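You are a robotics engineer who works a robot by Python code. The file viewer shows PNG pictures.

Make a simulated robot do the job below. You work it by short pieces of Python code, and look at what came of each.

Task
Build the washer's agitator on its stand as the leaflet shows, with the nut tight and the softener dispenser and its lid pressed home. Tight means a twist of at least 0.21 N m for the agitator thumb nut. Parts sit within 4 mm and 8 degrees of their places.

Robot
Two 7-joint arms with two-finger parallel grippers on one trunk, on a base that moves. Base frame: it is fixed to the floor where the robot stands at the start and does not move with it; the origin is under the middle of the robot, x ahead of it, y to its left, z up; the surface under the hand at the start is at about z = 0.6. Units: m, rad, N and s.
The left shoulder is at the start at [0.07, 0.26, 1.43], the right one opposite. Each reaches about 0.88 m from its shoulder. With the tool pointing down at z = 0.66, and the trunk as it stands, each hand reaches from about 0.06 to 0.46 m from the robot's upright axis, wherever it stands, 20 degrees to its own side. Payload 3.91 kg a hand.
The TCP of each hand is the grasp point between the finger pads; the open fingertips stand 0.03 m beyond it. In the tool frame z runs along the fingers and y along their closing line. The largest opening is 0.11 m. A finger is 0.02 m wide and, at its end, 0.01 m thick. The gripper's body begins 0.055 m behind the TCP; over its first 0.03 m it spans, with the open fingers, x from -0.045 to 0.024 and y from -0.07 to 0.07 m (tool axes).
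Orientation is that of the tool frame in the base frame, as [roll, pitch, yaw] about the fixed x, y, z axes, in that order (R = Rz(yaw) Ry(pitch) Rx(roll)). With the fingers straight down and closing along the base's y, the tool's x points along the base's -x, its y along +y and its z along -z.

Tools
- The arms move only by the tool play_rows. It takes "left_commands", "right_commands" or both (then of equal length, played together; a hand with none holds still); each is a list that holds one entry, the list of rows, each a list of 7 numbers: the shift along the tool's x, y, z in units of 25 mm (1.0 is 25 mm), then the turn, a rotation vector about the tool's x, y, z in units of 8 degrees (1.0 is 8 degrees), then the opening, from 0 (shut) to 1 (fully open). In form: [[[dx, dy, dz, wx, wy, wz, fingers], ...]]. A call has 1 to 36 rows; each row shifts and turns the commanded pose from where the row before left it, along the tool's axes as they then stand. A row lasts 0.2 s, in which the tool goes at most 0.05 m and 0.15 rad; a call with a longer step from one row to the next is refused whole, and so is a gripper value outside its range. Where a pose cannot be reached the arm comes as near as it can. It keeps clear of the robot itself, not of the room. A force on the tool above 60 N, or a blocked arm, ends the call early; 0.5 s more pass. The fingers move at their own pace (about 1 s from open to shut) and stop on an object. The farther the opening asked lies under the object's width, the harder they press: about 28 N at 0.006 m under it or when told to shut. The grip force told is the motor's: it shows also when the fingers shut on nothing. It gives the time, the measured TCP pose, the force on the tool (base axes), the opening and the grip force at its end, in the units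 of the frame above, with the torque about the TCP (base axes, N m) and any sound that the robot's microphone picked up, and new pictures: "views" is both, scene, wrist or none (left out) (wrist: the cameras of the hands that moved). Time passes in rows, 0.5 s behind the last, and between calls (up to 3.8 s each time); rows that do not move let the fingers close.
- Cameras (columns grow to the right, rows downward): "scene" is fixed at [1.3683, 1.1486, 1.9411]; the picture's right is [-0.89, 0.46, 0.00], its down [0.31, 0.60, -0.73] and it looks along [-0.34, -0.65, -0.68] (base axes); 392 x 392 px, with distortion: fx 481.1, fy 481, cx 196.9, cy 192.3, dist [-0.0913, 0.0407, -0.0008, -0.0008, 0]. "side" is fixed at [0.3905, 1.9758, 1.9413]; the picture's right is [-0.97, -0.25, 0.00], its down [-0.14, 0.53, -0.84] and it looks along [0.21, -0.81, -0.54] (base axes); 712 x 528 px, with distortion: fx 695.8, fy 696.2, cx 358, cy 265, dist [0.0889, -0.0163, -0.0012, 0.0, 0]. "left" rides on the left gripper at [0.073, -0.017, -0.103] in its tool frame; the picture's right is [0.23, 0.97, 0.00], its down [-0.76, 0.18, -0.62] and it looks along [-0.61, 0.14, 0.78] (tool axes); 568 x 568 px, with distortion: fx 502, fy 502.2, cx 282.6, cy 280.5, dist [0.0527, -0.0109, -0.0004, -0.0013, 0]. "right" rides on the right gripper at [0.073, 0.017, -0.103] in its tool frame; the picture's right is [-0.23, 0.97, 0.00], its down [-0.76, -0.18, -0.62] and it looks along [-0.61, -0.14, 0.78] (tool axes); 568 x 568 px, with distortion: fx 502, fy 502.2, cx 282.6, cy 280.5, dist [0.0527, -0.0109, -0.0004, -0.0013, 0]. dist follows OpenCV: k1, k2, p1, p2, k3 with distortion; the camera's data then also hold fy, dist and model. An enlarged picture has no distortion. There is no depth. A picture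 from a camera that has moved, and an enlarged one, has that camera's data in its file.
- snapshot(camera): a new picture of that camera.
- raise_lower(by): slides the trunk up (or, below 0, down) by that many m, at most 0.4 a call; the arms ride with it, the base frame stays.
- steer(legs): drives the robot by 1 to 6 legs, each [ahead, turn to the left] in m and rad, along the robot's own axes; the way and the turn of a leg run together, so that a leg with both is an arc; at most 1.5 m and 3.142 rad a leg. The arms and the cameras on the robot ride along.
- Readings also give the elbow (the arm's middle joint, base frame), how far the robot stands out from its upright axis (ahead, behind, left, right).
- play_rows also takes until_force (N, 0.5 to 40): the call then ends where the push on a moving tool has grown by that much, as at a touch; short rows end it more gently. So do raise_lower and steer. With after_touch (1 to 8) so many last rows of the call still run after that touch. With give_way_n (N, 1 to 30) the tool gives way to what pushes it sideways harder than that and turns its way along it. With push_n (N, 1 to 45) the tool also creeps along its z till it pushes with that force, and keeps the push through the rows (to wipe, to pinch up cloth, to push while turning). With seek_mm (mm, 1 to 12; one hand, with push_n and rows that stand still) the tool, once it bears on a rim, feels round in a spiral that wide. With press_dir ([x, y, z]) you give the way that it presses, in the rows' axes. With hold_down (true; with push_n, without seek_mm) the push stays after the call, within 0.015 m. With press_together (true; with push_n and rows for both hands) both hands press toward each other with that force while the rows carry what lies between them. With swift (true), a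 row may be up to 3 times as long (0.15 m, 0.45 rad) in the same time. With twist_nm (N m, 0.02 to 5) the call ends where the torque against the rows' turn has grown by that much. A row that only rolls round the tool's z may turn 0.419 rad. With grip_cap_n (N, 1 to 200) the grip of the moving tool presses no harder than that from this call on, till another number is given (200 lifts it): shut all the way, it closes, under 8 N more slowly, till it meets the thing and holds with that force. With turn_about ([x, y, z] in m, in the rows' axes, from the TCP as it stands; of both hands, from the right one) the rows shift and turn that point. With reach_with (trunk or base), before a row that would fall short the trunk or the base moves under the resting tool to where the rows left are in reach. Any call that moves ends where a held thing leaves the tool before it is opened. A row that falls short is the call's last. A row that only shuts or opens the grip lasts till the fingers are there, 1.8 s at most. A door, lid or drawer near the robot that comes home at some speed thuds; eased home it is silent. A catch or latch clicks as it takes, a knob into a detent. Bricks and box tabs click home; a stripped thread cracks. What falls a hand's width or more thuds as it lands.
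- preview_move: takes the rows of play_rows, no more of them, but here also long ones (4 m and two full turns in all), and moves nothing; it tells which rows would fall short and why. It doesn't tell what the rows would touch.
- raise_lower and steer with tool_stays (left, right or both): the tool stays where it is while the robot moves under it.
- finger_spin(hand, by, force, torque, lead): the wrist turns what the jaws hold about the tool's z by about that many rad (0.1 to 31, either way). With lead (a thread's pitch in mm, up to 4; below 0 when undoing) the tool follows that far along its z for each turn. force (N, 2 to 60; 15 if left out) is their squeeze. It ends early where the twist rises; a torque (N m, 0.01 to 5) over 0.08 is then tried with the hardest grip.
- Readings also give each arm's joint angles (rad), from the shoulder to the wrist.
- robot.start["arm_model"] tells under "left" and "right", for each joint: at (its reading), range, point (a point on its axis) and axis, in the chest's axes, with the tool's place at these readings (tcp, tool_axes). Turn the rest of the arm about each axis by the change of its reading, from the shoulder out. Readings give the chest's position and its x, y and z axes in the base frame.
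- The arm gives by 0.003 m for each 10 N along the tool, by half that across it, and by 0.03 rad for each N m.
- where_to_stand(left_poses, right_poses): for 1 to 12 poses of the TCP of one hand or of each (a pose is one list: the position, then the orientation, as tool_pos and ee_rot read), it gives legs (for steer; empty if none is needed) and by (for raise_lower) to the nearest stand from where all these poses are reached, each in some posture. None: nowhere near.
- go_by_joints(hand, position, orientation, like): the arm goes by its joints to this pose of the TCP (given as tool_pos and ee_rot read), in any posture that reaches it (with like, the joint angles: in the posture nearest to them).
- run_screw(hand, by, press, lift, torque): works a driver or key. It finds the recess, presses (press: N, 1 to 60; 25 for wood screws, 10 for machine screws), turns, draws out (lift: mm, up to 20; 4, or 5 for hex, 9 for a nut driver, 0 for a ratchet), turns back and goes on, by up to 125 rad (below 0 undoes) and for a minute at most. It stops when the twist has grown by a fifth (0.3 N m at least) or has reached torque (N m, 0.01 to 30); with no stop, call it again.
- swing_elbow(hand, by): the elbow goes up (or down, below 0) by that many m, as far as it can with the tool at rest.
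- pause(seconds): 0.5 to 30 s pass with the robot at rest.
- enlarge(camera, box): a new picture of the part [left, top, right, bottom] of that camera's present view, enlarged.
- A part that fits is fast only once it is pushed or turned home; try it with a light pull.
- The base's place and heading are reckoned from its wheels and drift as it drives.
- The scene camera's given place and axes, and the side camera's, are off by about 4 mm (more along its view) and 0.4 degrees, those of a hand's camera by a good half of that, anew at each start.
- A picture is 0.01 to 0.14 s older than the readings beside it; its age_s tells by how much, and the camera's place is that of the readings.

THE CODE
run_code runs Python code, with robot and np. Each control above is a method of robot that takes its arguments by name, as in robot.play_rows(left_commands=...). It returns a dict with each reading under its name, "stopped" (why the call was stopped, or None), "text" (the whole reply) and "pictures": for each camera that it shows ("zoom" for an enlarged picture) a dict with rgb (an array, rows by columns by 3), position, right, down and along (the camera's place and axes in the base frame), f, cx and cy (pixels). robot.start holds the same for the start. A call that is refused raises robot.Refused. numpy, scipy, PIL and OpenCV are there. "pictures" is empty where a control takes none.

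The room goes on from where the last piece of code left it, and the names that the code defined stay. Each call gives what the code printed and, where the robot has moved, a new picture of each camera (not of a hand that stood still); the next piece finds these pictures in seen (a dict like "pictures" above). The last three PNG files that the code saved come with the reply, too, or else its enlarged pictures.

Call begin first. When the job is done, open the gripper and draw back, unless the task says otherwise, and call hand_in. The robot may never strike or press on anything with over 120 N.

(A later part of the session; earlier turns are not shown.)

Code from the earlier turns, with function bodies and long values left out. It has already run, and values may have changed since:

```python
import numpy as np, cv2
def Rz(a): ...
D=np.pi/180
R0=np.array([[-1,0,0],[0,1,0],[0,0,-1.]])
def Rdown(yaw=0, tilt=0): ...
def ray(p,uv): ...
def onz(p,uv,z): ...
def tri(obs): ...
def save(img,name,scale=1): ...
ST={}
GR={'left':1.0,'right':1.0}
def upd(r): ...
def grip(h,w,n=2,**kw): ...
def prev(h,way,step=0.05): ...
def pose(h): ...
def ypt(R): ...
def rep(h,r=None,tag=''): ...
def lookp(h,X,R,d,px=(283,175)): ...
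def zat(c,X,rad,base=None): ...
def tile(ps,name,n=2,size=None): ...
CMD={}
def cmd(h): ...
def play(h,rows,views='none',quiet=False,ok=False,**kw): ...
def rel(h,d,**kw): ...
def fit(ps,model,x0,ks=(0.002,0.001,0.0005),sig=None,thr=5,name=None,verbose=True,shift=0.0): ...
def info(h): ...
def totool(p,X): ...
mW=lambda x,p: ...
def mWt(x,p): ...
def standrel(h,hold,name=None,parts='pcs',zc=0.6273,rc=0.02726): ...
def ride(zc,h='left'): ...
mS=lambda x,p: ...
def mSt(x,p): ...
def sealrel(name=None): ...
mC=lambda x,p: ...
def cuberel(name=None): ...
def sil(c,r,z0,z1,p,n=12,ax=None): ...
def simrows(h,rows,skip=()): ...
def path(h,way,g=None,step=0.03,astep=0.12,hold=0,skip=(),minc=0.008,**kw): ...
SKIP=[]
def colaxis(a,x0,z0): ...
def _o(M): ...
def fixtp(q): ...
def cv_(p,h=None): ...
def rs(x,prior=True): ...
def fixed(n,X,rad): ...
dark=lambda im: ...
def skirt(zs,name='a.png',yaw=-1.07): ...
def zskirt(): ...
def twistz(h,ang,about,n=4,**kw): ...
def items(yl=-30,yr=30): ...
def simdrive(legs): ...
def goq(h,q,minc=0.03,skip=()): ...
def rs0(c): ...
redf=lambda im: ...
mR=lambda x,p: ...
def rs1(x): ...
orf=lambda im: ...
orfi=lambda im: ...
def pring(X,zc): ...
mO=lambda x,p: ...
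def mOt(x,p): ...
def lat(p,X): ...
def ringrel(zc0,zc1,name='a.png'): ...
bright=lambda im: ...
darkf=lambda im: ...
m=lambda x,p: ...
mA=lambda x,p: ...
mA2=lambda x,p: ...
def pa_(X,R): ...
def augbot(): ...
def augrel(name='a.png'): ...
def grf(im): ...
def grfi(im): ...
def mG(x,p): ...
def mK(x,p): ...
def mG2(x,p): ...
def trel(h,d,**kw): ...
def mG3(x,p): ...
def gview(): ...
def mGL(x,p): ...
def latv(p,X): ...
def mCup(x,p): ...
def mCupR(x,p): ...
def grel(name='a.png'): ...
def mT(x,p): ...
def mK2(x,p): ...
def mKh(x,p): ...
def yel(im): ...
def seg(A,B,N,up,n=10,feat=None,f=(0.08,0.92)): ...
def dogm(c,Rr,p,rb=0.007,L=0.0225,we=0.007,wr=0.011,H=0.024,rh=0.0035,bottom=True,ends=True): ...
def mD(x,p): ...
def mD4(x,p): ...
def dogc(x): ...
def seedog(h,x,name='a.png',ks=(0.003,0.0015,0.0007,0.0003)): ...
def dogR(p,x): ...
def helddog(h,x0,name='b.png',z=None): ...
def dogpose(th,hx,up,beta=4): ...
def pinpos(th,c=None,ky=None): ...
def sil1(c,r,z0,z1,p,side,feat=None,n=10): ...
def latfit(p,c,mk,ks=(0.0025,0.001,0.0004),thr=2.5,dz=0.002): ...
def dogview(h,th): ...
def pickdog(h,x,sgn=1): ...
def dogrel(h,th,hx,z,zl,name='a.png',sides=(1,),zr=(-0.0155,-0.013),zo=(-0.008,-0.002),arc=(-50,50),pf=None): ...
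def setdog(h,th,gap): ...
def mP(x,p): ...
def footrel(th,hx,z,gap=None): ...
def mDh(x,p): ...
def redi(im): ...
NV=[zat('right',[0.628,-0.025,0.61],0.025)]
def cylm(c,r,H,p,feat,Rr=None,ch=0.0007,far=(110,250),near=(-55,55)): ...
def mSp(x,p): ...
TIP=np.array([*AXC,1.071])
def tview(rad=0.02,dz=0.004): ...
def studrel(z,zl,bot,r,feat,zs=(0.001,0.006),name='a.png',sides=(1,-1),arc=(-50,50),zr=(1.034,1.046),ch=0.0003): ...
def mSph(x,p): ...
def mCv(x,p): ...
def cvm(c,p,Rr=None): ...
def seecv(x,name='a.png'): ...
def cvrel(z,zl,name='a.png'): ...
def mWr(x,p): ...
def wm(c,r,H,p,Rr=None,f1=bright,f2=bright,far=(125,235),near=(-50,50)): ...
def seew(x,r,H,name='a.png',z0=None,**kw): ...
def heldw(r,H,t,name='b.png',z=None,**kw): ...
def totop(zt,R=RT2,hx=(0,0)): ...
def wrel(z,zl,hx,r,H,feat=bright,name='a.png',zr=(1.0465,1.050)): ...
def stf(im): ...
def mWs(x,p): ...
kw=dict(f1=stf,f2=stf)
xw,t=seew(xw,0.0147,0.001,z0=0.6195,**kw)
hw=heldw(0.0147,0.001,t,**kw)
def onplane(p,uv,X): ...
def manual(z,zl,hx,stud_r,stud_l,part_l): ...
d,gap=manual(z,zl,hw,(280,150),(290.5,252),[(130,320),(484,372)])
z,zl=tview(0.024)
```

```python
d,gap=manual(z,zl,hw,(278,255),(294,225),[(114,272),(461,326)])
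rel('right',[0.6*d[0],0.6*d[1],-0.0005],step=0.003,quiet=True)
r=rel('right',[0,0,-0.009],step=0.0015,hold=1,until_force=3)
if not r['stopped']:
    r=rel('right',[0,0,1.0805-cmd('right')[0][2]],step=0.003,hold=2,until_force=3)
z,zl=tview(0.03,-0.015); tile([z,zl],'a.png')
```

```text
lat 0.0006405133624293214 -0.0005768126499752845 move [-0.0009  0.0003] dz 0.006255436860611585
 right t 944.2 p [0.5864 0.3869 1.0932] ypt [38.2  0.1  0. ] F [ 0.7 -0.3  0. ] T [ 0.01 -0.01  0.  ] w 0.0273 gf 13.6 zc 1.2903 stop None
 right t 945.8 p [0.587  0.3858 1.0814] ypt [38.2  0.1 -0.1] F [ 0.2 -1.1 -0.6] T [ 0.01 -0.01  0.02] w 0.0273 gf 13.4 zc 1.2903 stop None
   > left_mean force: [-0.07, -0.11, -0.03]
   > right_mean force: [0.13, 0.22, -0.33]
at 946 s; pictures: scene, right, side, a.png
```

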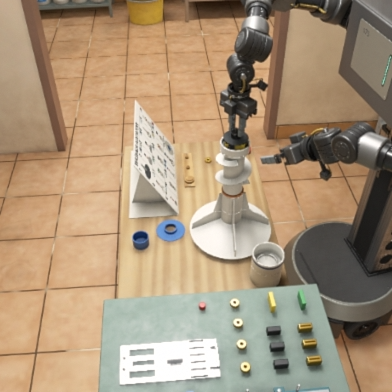

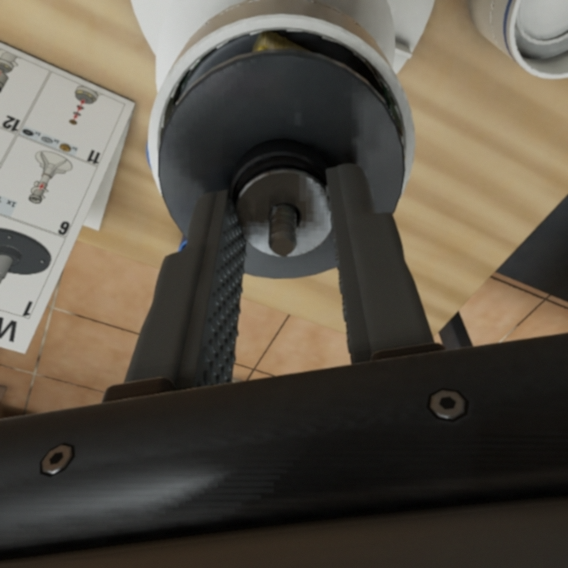

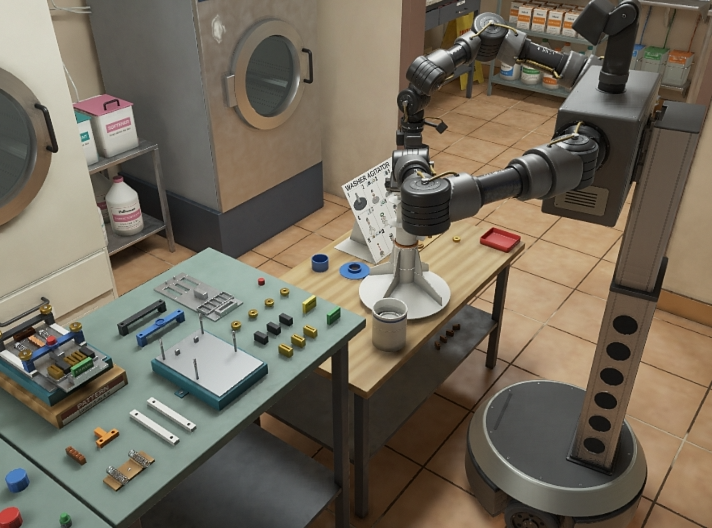

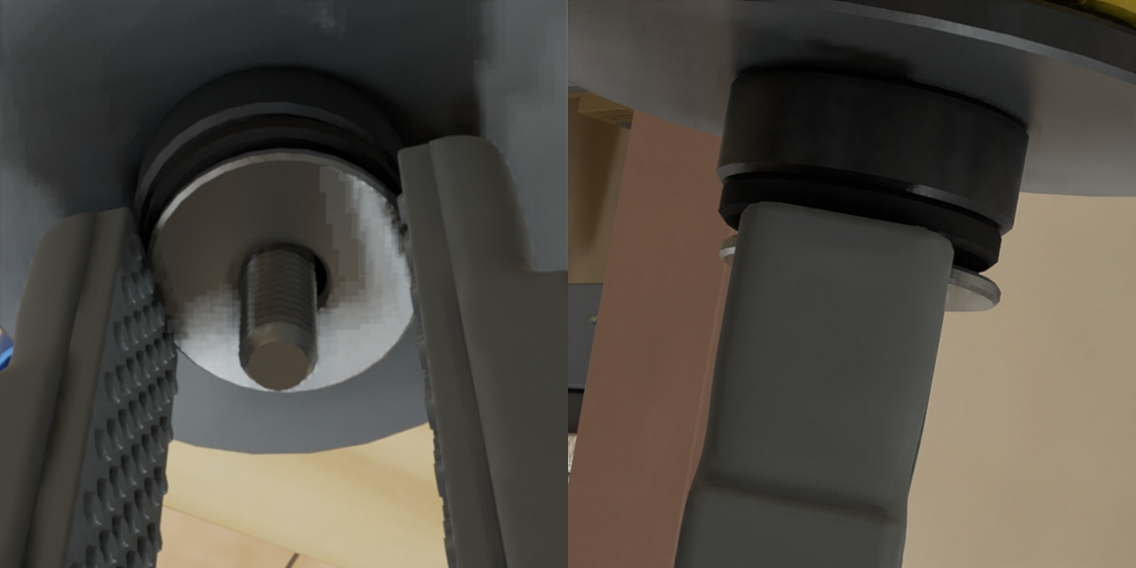

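```python
grip('right',0.036,3,quiet=True)
rel('right',[0,0,0.04],step=0.01,hold=1,quiet=True)
z,zl=tview(0.03,-0.015); tile([z,zl],'b.png')
SKIP[:]=[]
NT=np.array([0.628,-0.025,0.612])
Rn=Rdown(40,35); Pn=lookp('right',NT,Rn,0.24,px=(283,170)); print(Pn)
way=[([0.55,0.25,1.12],Rdown(45,0)),([0.52,0.12,1.0],None),([0.54,0.0,0.80],None),(Pn,Rn)]
prev('right',way)
path('right',way,step=0.03,skip=('agis',),g=0.05/0.11,hold=2); info('right')
NV.append(zat('right',NT,0.025))
path('right',[(NT+[-0.002,0,0.07],Rdown(50,0))],step=0.02,hold=2); info('right')
NV.append(zat('right',NT,0.025)); tile(NV,'a.png')
```

```text
[ 0.5556 -0.0769  0.6865]
every row is in reach
 right t 953.7 p [ 0.5558 -0.078   0.6844] ypt [39.6 35.2  0.3] F [-0.5 -0.8 -0.4] T [ 0.    0.   -0.01] w 0.0505 gf 0.2 zc 1.2901 stop None
   > left_mean force: [-0.28, -0.43, -0.15]
   > right_mean force: [0.96, 0.16, 0.02]
   q [0.81, 0.988, -2.051, 1.29, 0.213, 0.003, 1.346] (0.081, 'tray', 18)
 right t 955.7 p [ 0.6264 -0.025   0.6801] ypt [49.8  0.2  0.2] F [-0.2  0.4  0.2] T [-0.01 -0.01 -0.02] w 0.0505 gf 0.1 zc 1.2899 stop None
   > left_mean force: [-0.11, -0.06, 0.11]
   > right_mean force: [-0.12, -0.33, 0.08]
   q [1.122, 0.532, -2.215, 0.881, -0.635, 0.173, 1.447] (0.125, 'tray', 15)
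at 956 s; pictures: scene, right, side, b.png, a.png
```

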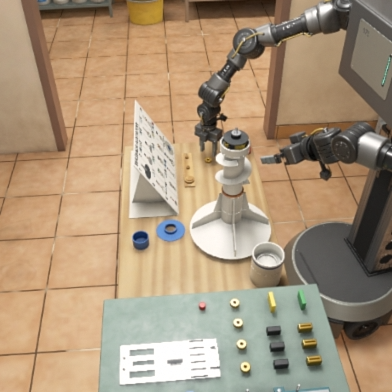

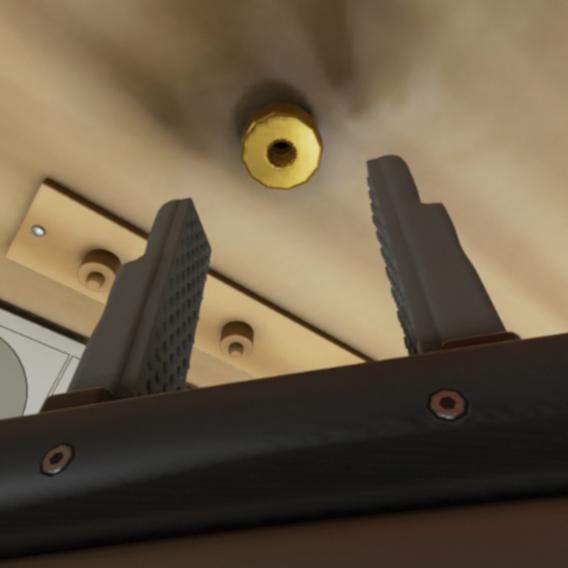

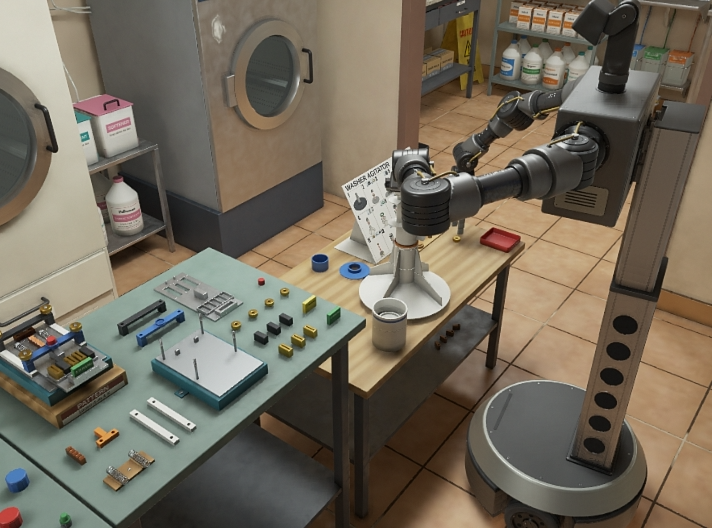

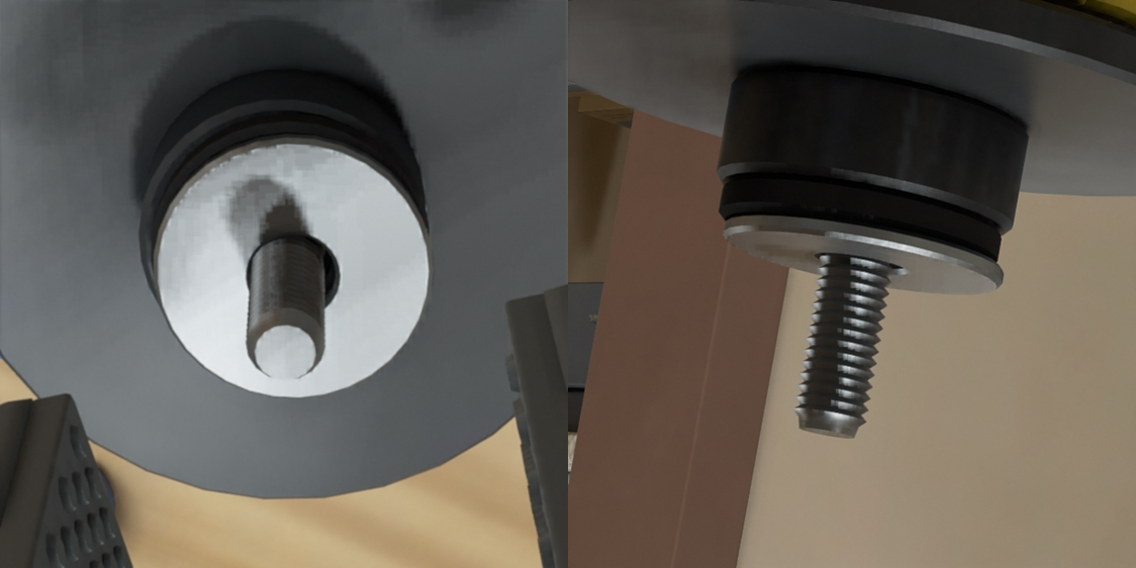

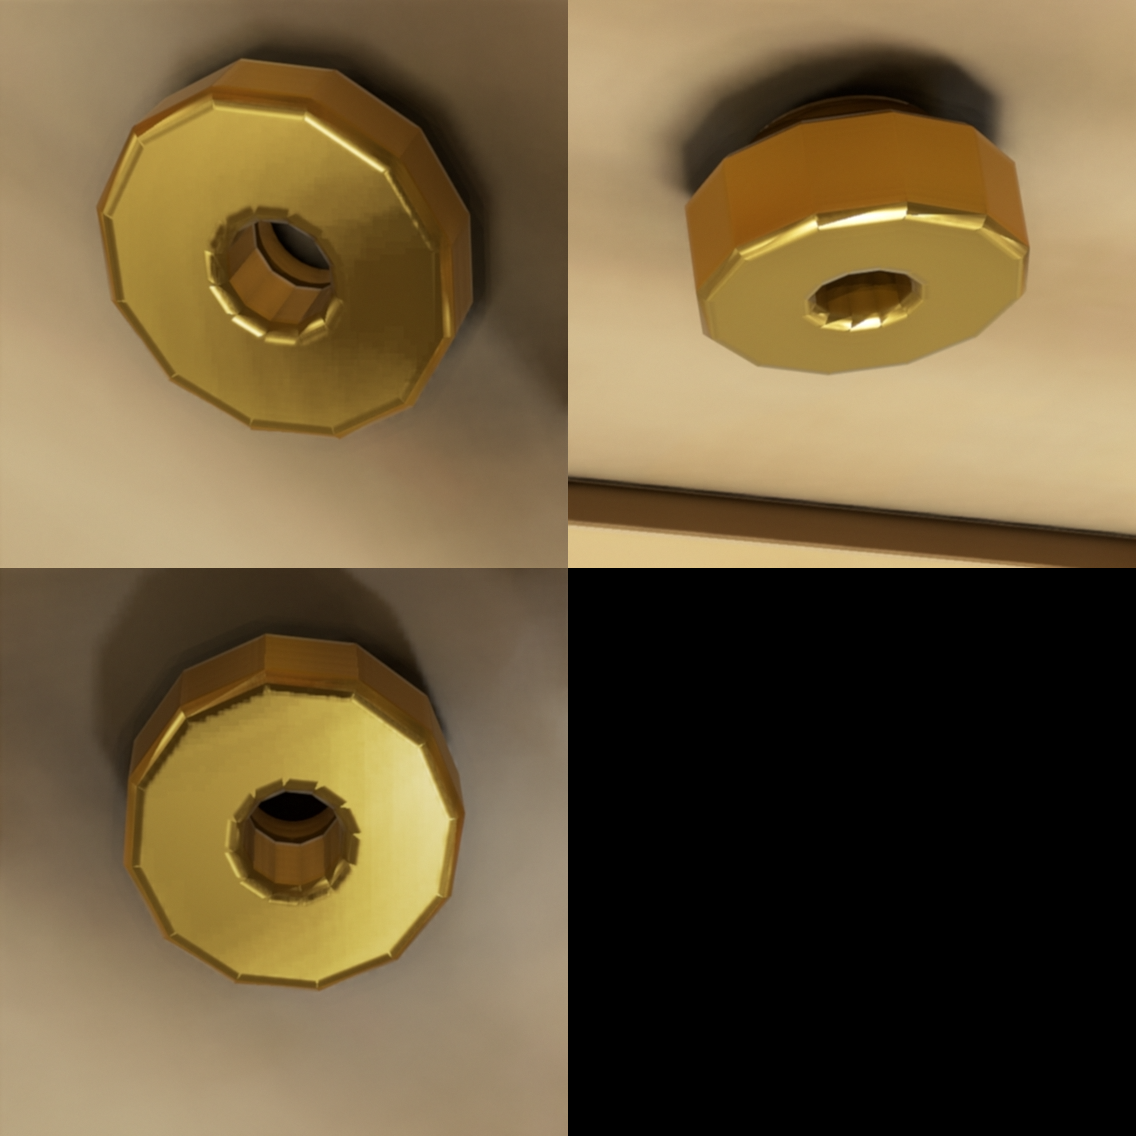

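```python
c,e=tri([(NV[0],(277,276)),(NV[1],(864-568,298)),(NV[2],(293,842-568))]); print(c,e)
for uv_ in[(319,990-568),(236,983-568),(124,866-568),(465,813-568)]:
    q=onz(NV[2],uv_,c[2]-0.0005)-c; print(np.hypot(*q[:2]),np.arctan2(q[1],q[0])/D)
def nutm(c,a,yaw,H,p,Rr=None,feat=None,far=(100,260),near=(-55,55)):
    Rr=np.eye(3) if Rr is None else Rr; c=np.array(c,float); d=Rr.T@(p['position']-c); az=np.arctan2(d[1],d[0])/D; out=[]; w=a*np.tan(15*D)
    for k in range(12):
        an=nutm.y0+30*k; rel_=(an-az+180)%360-180; Q=Rr@Rz((yaw+30*k)*D)
        if abs(rel_)>far[0]: zz=-0.0006
        elif near[0]<rel_<near[1]: zz=-H
        else: continue
        out.append(seg(c+Q@[a,-w,zz],c+Q@[a,w,zz],Q[:,0],None,n=6,feat=feat,f=(0.15,0.85)))
    return out
```

```text
[ 0.6257 -0.0254  0.6146] [0.0003, 0.0001, 0.0003]
0.014922353301232415 45.130589240861596
0.015041760237721417 15.958480529895995
0.015134071335830529 -43.037769729366964
0.014689349518179589 135.5189506861793
at 956 s; pictures: none, as the robot has not moved
```

```python
def nutm(c,a,yaw,H,p,Rr=None,feat=None,far=100,near=55,y0=None):
    Rr=np.eye(3) if Rr is None else Rr; c=np.array(c,float); out=[]; w=a*np.tan(15*D)
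    d=Rr.T@(p['position']-nutm.c0(p)); az=np.arctan2(d[1],d[0])/D
    for k in range(12):
        rel_=(nutm.y0+30*k-az+180)%360-180; Q=Rr@Rz((yaw+30*k)*D)
        if abs(rel_)>far: zz=-0.0006
        elif abs(rel_)<near: zz=-H
        else: continue
        out.append(seg(c+Q@[a,-w,zz],c+Q@[a,w,zz],Q[:,0],None,n=6,feat=feat,f=(0.15,0.85)))
    return out
nutm.y0=0.5; nutm.c0=lambda p:np.array([0.6257,-0.0254,0.6146])
xn=fit(NV,lambda x,p:nutm(x[:3],x[3],x[4],x[5],p,feat=yel),[0.6257,-0.0254,0.615,0.0145,0.5,0.01],ks=(0.002,0.001,0.0004),shift=0.0007,name='a.png',thr=2)
print(onplane(NV[1],(850-568,96),xn[:3]-0.009*np.array([np.cos(40*D),np.sin(40*D),0])))
```

```text
fit [0.62563, -0.02547, 0.61494, 0.01417, 1.1847, 0.0095] n 156 med 0.029 mm inl 1.00 shifts [[-0.2, 0.2], [-0.1, 0.0], [0.2, -0.2]]
[ 0.6174 -0.0292  0.6004]
at 956 s; pictures: a.png
```

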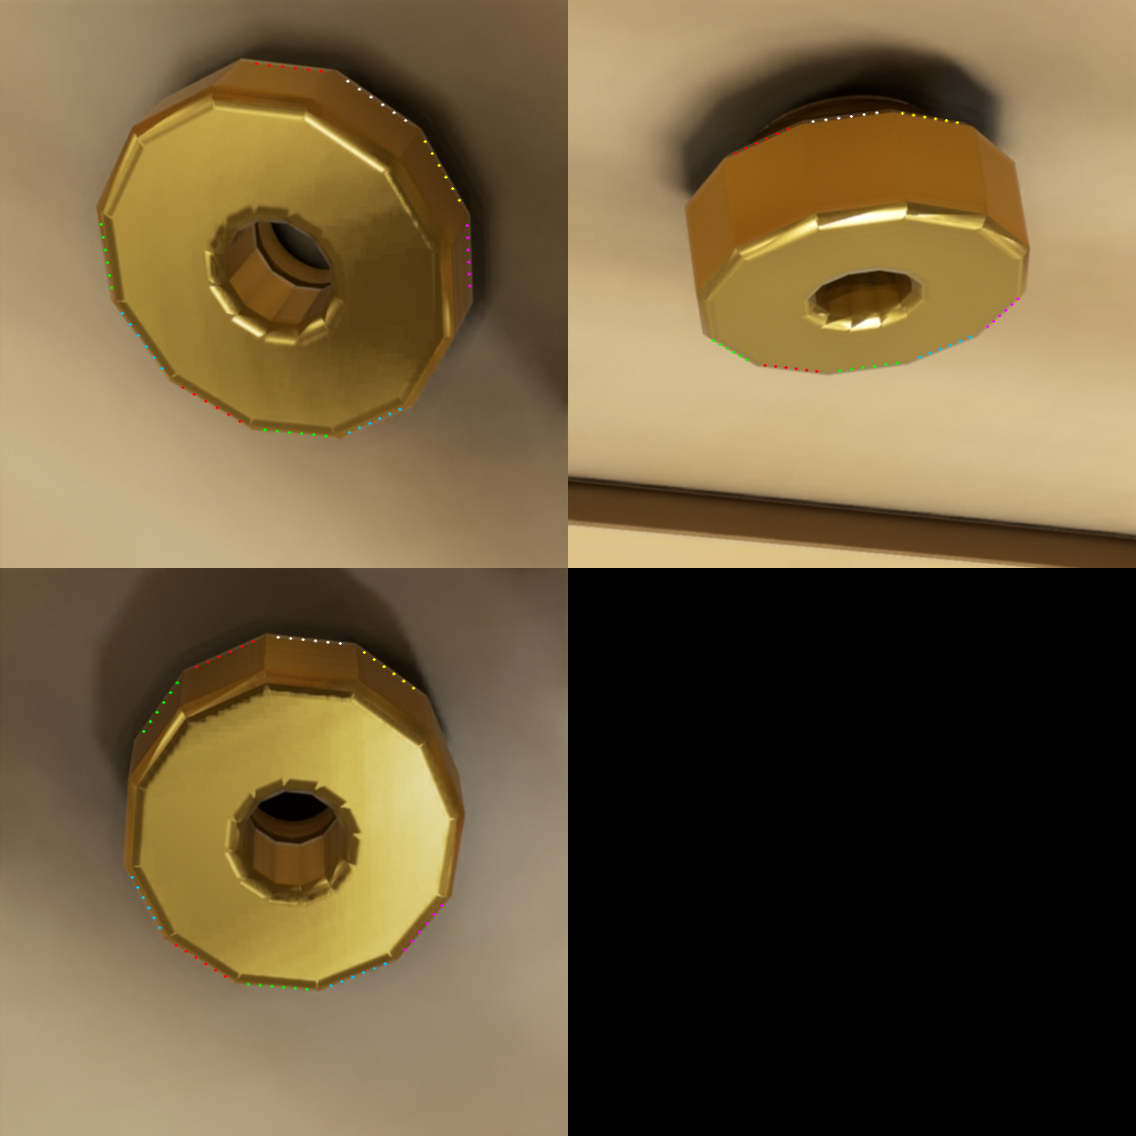

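```python
def seen_(x,name='a.png'):
    z=zat('right',np.array(x[:3])-[0,0,0.004],0.022); x=np.array(x,float); x[2]=0.615
    x=fit([z],lambda x,p:nutm(x[:3],0.0142,x[3],0.0095,p,feat=yel),x,ks=(0.003,0.001,0.0004),thr=2,sig=[1,1,0.0003,100],name=name); t=totool(z,x[:3]); print(t,x[3]-ypt(z['tR'])[0]); return x,t
xn=np.array([*xn[:3],1.2]); CMD.pop('right',None)
path('right',[(xn[:3]+[0,0,0.04],Rdown(61.2,0))],g=0.04/0.11,step=0.01,hold=2,quiet=True)
xn,t=seen_(xn)
trel('right',[0.8*t[0],0.8*t[1],t[2]-0.022],step=0.004,hold=2,until_force=5); info('right')
xn,t=seen_(xn)
```

```text
fit [0.62599, -0.02488, 0.61468, 0.862] n 60 med 0.084 mm inl 1.00
[ 0.0001 -0.0005  0.0389] -60.41387629551359
 right t 958.5 p [ 0.6267 -0.0259  0.6391] ypt [61.2  0.1 -0.2] F [-1.2  0.5 -0.2] T [-0.   -0.02 -0.04] w 0.0405 gf 0.2 zc 1.292 stop None
   > left_mean force: [0.04, -0.1, 0.42]
   > right_mean force: [0.03, 0.22, 0.04]
   q [0.972, 0.417, -2.136, 0.564, -0.635, 0.264, 1.127] (0.084, 'tray', 15)
fit [0.6268, -0.02699, 0.61468, 3.31455] n 60 med 0.108 mm inl 1.00
[0.0007 0.0001 0.0228] -57.87575977586778
at 959 s; pictures: scene, right, side, a.png
```

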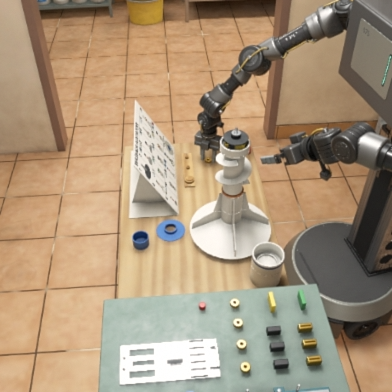

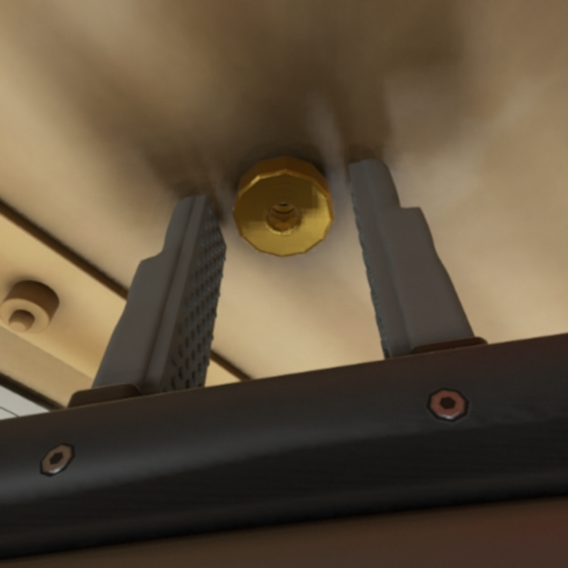

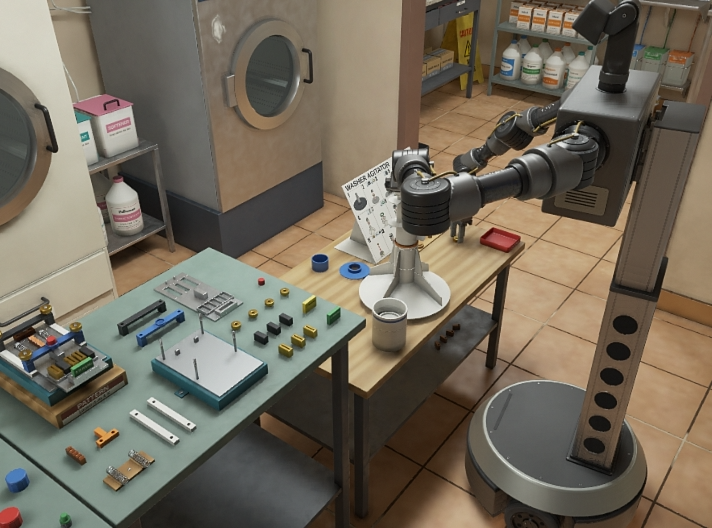

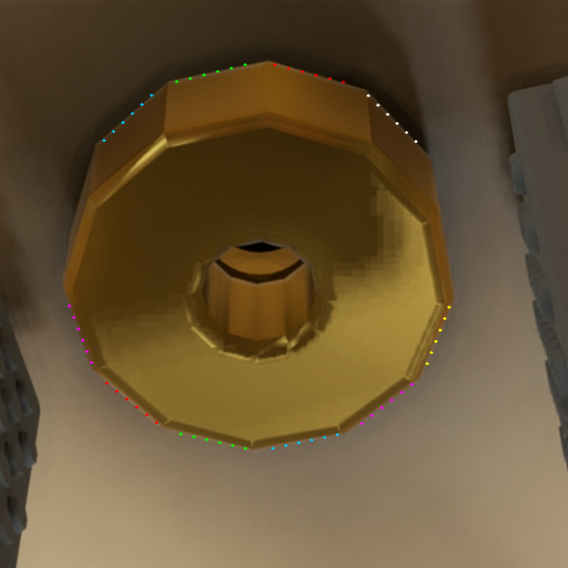

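```python
trel('right',[0.0005,0,0.0006],step=0.003,hold=2,quiet=True)
xn[3]=1.2; xn,t=seen_(xn)
grip('right',0.033,2,quiet=True); grip('right',0.022,4)
rel('right',[0,0,0.025],step=0.006,hold=2,quiet=True)
p,R=pose('right'); z=zat('right',p+R@[0,0,0.026],0.022)
def mNh(x,p): return nutm(p['tp']+p['tR']@np.array(x[:3]),0.0142,x[3],0.0095,p,Rr=p['tR']@R0,feat=yel,far=125,near=50)
nutm.c0=lambda p:p['tp']+p['tR']@np.array([0,0,0.022])
nutm.y0=0
hn=fit([z],mNh,[t[0],0,t[2],0],ks=(0.002,0.001,0.0004),thr=2,sig=[1,1,0.0003,1],name='b.png')
RT3=Rdown(216,0)
way=[([0.58,0.02,0.78],Rdown(90,0)),([0.52,0.13,1.0],Rdown(160,0)),([0.56,0.25,1.125],RT3),([0.5875,0.386,1.125],None)]
prev('right',way)
```

```text
fit [0.62522, -0.02652, 0.61465, -0.3409] n 60 med 0.088 mm inl 1.00
[-0.0005  0.0005  0.0218] -61.506953375055616
 right t 961.2 p [ 0.6274 -0.0278  0.6365] ypt [61.2  0.1 -0.2] F [ 0.4 -0.2  1.3] T [-0.    0.01  0.01] w 0.0291 gf 27.6 zc 1.2919 stop None
   > left_mean force: [0.02, 0.0, 0.01]
   > right_mean force: [0.14, 0.01, 0.12]
fit [-0.00053, 0.00013, 0.02214, -0.0115] n 48 med 0.076 mm inl 1.00
every row is in reach
at 963 s; pictures: scene, right, side, a.png, b.png
```

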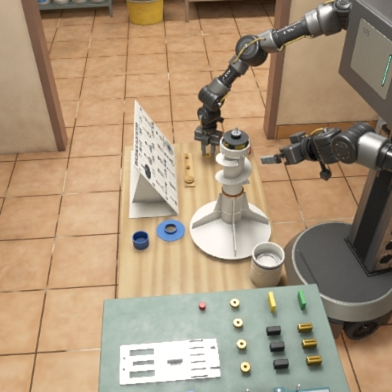

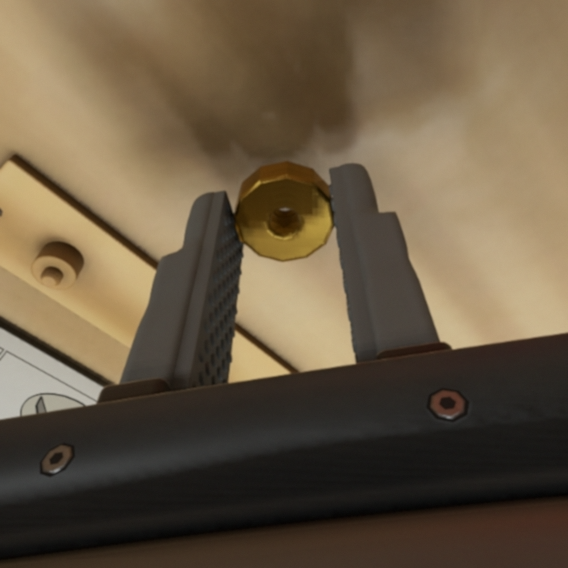

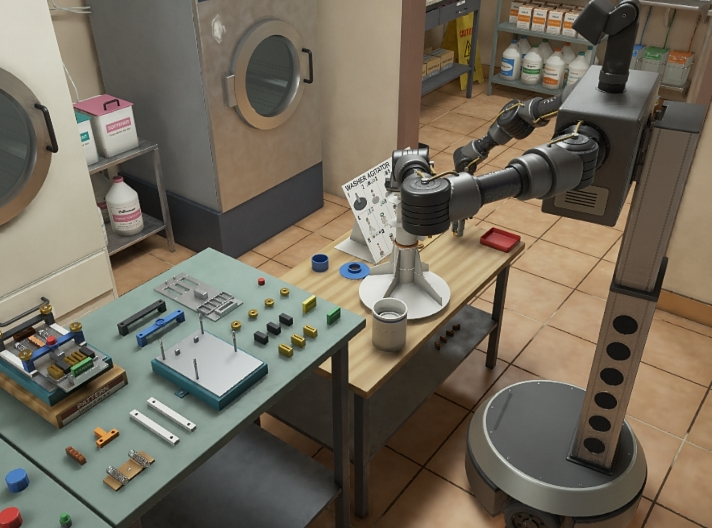

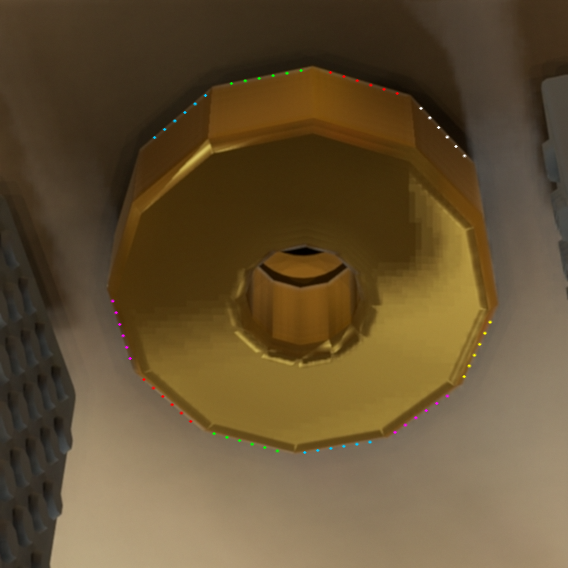

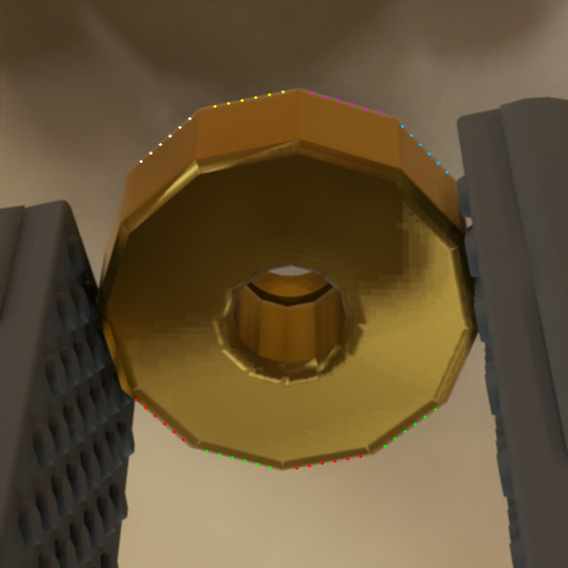

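```python
path('right',way[:3],step=0.03,hold=1,quiet=True); info('right')
CMD.pop('right',None); SKIP[:]=['agi','agis','agi3']
P=np.array([0.5872,0.3858,1.1145])-RT3@[hn[0],hn[1],0]
path('right',[(P+[0,0,0.01],RT3),(P,RT3,None,0.005)],step=0.02,hold=2); info('right')
z,zl=tview(0.024); tile([z,zl],'a.png')
```

```text
q [2.075, 0.29, -2.012, 1.826, -1.176, 0.398, -0.515] (0.14, 'agis', 11)
 right t 970.7 p [0.5846 0.386  1.1163] ypt [-143.8   -0.3    0.1] F [ 0.2 -1.  -1.2] T [-0.01 -0.    0.01] w 0.0291 gf 27.7 zc 1.2888 stop None
   > left_mean force: [-0.14, 0.19, -0.01]
   > right_mean force: [0.19, 0.23, -0.72]
   q [2.0, -0.07, -2.019, 1.36, -1.185, 0.511, -0.593] (0.097, 'agis', 13)
at 971 s; pictures: scene, right, side, a.png
```

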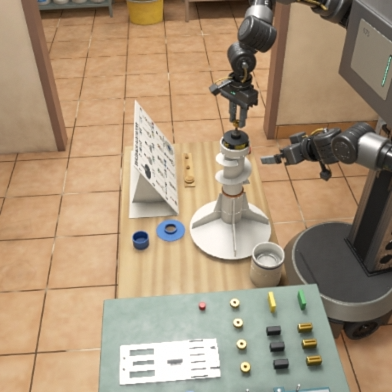

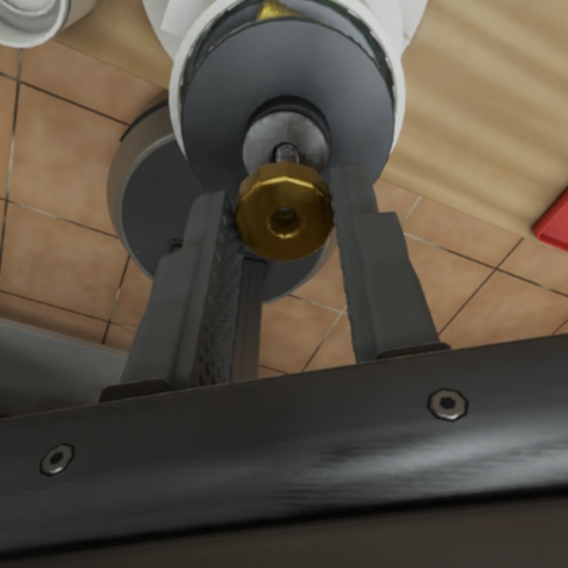

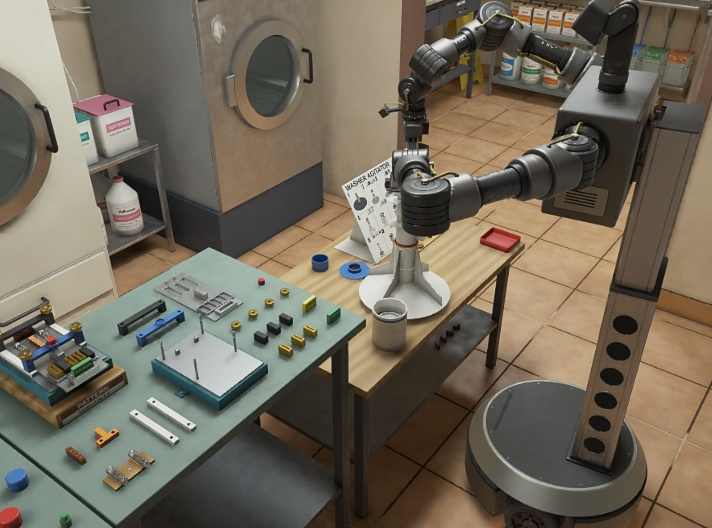

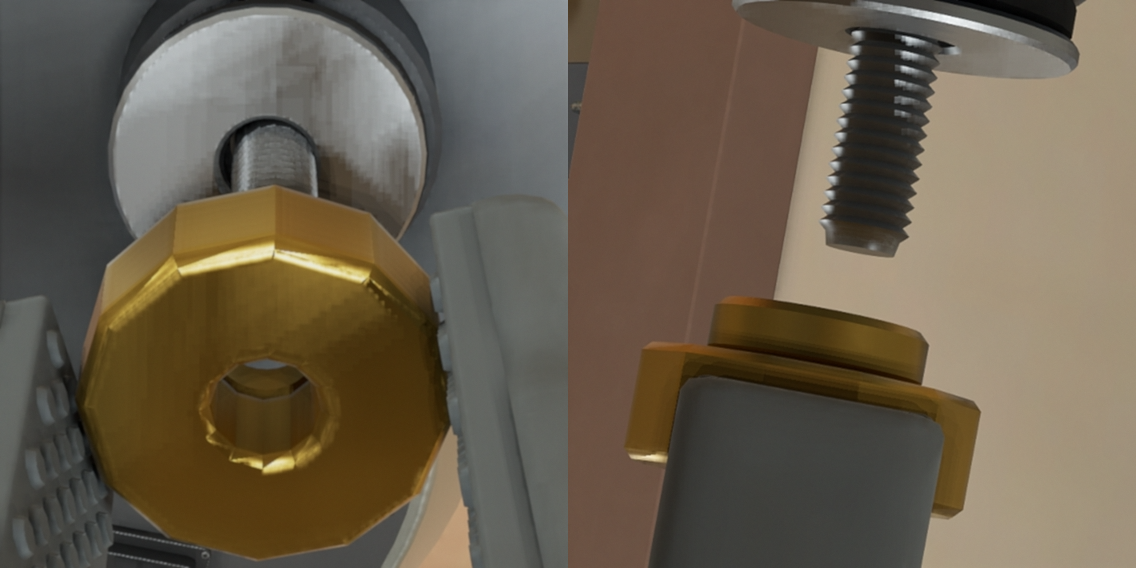

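```python
hb=[hn[0],hn[1],hn[2]+0.015]
d,gap=manual(z,zl,hb,(275,170),(294,249),[(144,316),(359,357)])
rel('right',[0.8*d[0],0.8*d[1],-(gap-0.0045)],step=0.003,hold=2,until_force=4)
z,zl=tview(0.024); tile([z,zl],'a.png')
```

```text
lat 0.0008883719503752238 0.0022317086923990767 move [0.0026 0.0002] dz 0.007923567132894105
 right t 971.7 p [0.5877 0.3861 1.1127] ypt [-143.8   -0.3    0.1] F [ 1.1 -0.1 -1.3] T [ 0.01 -0.03  0.  ] w 0.0291 gf 27.5 zc 1.2896 stop None
   > left_mean force: [-0.05, 0.18, -0.57]
   > right_mean force: [-0.1, 0.0, -0.25]
at 972 s; pictures: scene, side, a.png
```

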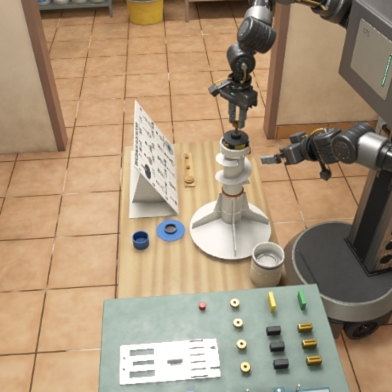

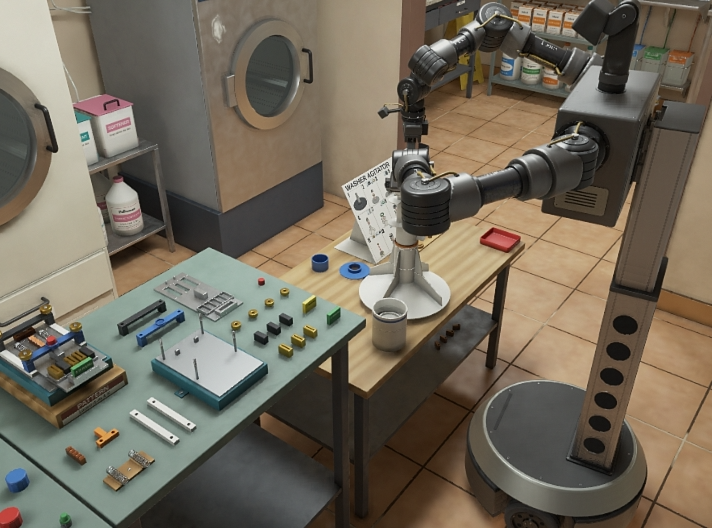

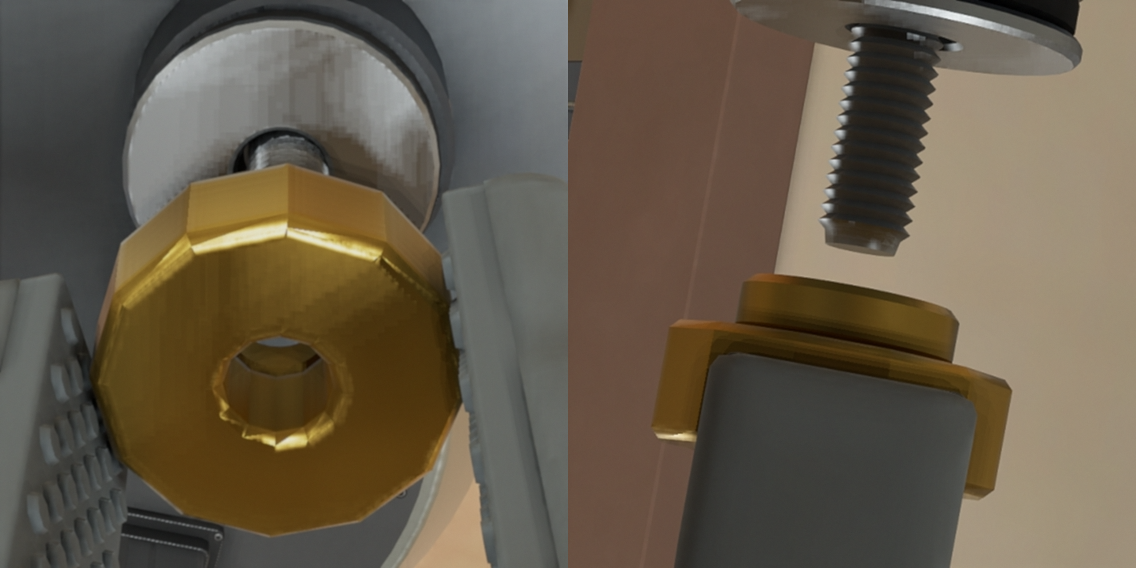

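```python
d,gap=manual(z,zl,hb,(289,166),(293.5,247),[(173,293),(388,334)])
rel('right',[0.6*d[0],0.6*d[1],-0.001],step=0.003,quiet=True)
z0=pose('right')[0][2]
r=rel('right',[0,0,-0.022],step=0.0015,hold=1,until_force=3)
print('went',z0-pose('right')[0][2]); print(r['text'][-300:] if 'sound' in r['text'] else '')
z,zl=tview(0.024,-0.004); tile([z,zl],'a.png')
```

```text
lat 0.0009344716909792832 8.816381327166026e-05 move [ 0.0006 -0.0007] dz 0.005652376861291941
 right t 975.3 p [0.5892 0.3868 1.0965] ypt [-143.8   -0.2    0.1] F [ 0.4 -0.2  1. ] T [0.01 0.04 0.01] w 0.0291 gf 26.9 zc 1.2896 stop stopped in row 13 (right hand): the force on the tool changed by as much as was asked; the commanded pose now lies on the row's line, as far along as the tool got
   > stopped in row 13 (right hand): the force on the tool changed by as much as was asked; the commanded pose now lies on the row's line, as far along as the tool got
went 0.015800000000000036
at 975 s; pictures: scene, right, side, a.png
```

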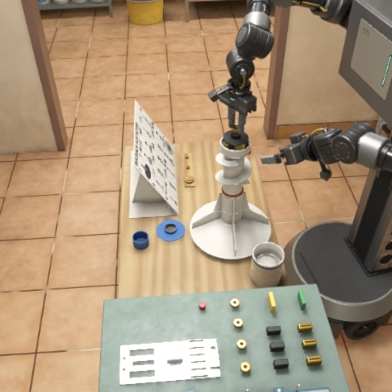

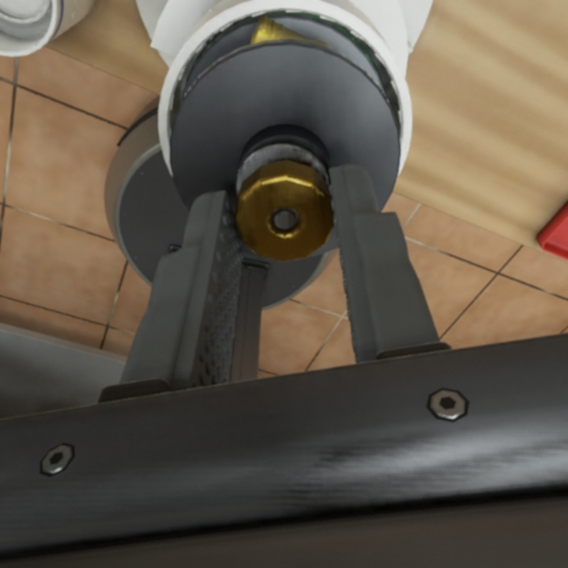

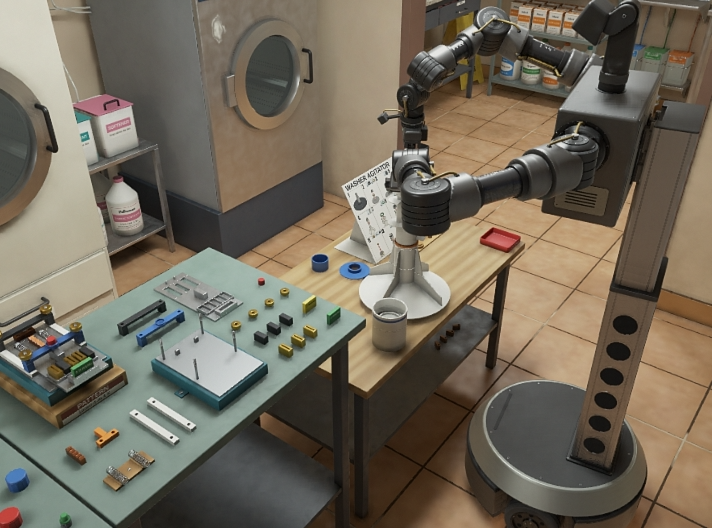

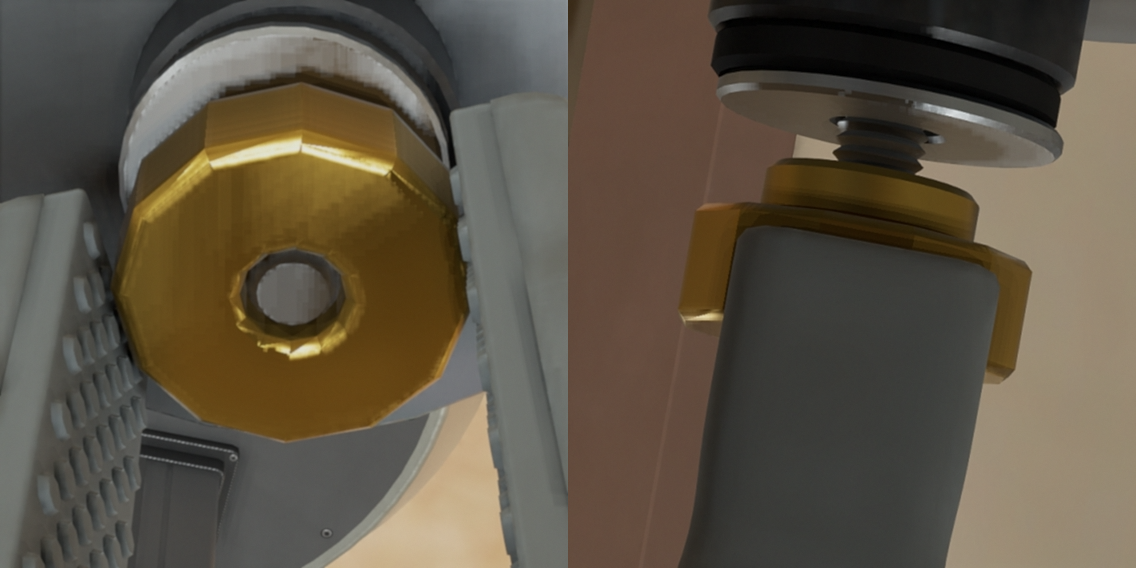

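```python
g=GR['right']
z0=pose('right')[0][2]
rows=[[0,0,0,0,0,1.0,g]]*21
r=play('right',rows,push_n=4,twist_nm=0.12)
print(r['text'][-600:]); info('right')
print('dz',pose('right')[0][2]-z0)
z,zl=tview(0.024,-0.004); tile([z,zl],'a.png')
```

```text
right t 980.0 p [0.5881 0.3866 1.0955] ypt [47.9  0.1 -0.2] F [0.5 0.3 3.6] T [-0.01  0.02  0.07] w 0.0291 gf 27.1 zc 1.2896 stop None
_rot: [-3.138, 0.001, -2.707]
right_ft_force: [0.6, 0.1, 3.6]
right_torque: [0.0, 0.02, 0.07]
right_grip_width: 0.0291
right_finger_force: 27.1
right_joint angles: [1.803, -0.047, -1.733, 1.244, -1.482, 0.272, 2.196]
right_elbow: [0.5279, -0.0499, 1.3717]
right joints allow a turn about the tool's z of: [0.698, -5.585]
trunk travel left (down, up): [-0.799, 0.141]
robot x, y, heading: [0.1481, 0.2551, -0.224]
stands out: [0.61, 0.284, 0.639, 0.323]
chest position: [0.1497, 0.2569, 1.2896]
chest axes: [[0.9745, -0.2242, 0.0002], [0.2242, 0.9745, -0.0002], [-0.0001, 0.0002, 1.0]]
stops so far: 1
   q [1.803, -0.047, -1.733, 1.244, -1.482, 0.272, 2.196] (0.077, 'agis', 13)
dz -0.001000000000000112
at 980 s; pictures: scene, right, side, a.png
```

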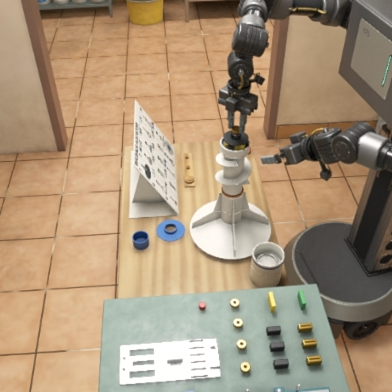

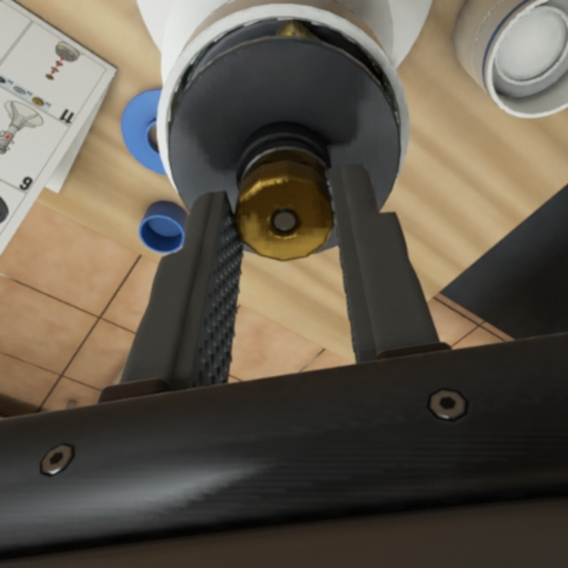

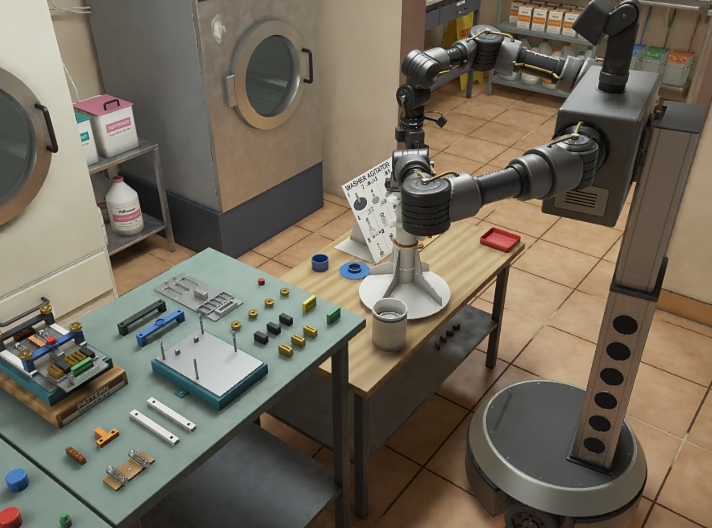

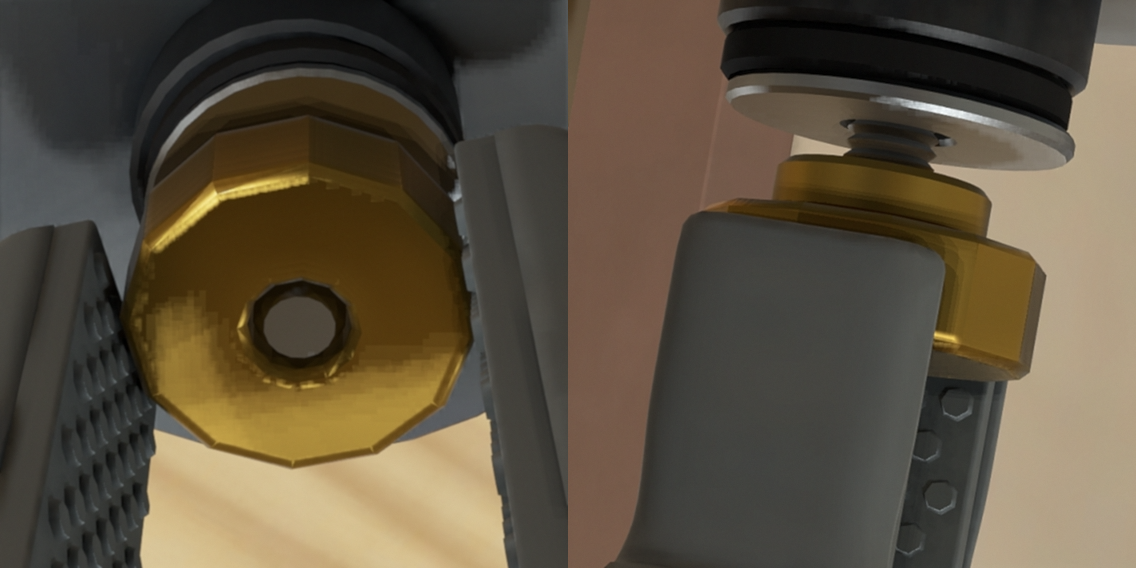

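```python
z0=pose('right')[0][2]
r=upd(robot.finger_spin(hand='right',by=12.5,force=15,lead=1.25)); CMD.pop('right',None); rep('right',r); info('right')
print('dz',pose('right')[0][2]-z0)
z,zl=tview(0.024,-0.004); tile([z,zl],'a.png')
```

```text
right t 1027.5 p [0.5873 0.3867 1.0915] ypt [51.1 -0.1 -0.5] F [ 0.4 -0.7 -0.8] T [0. 0. 0.] w 0.0452 gf 0.1 zc 1.2896 stop None
   > left_mean force: [-0.18, -0.23, 0.21]
   > right_mean force: [0.1, -0.06, -0.37]
   > fingers rolled: 12.497
   > strokes: 5
   q [1.799, -0.049, -1.74, 1.246, -1.48, 0.269, 2.142] (0.073, 'agis', 13)
dz -0.0040000000000000036
at 1028 s; pictures: scene, right, side, a.png
```

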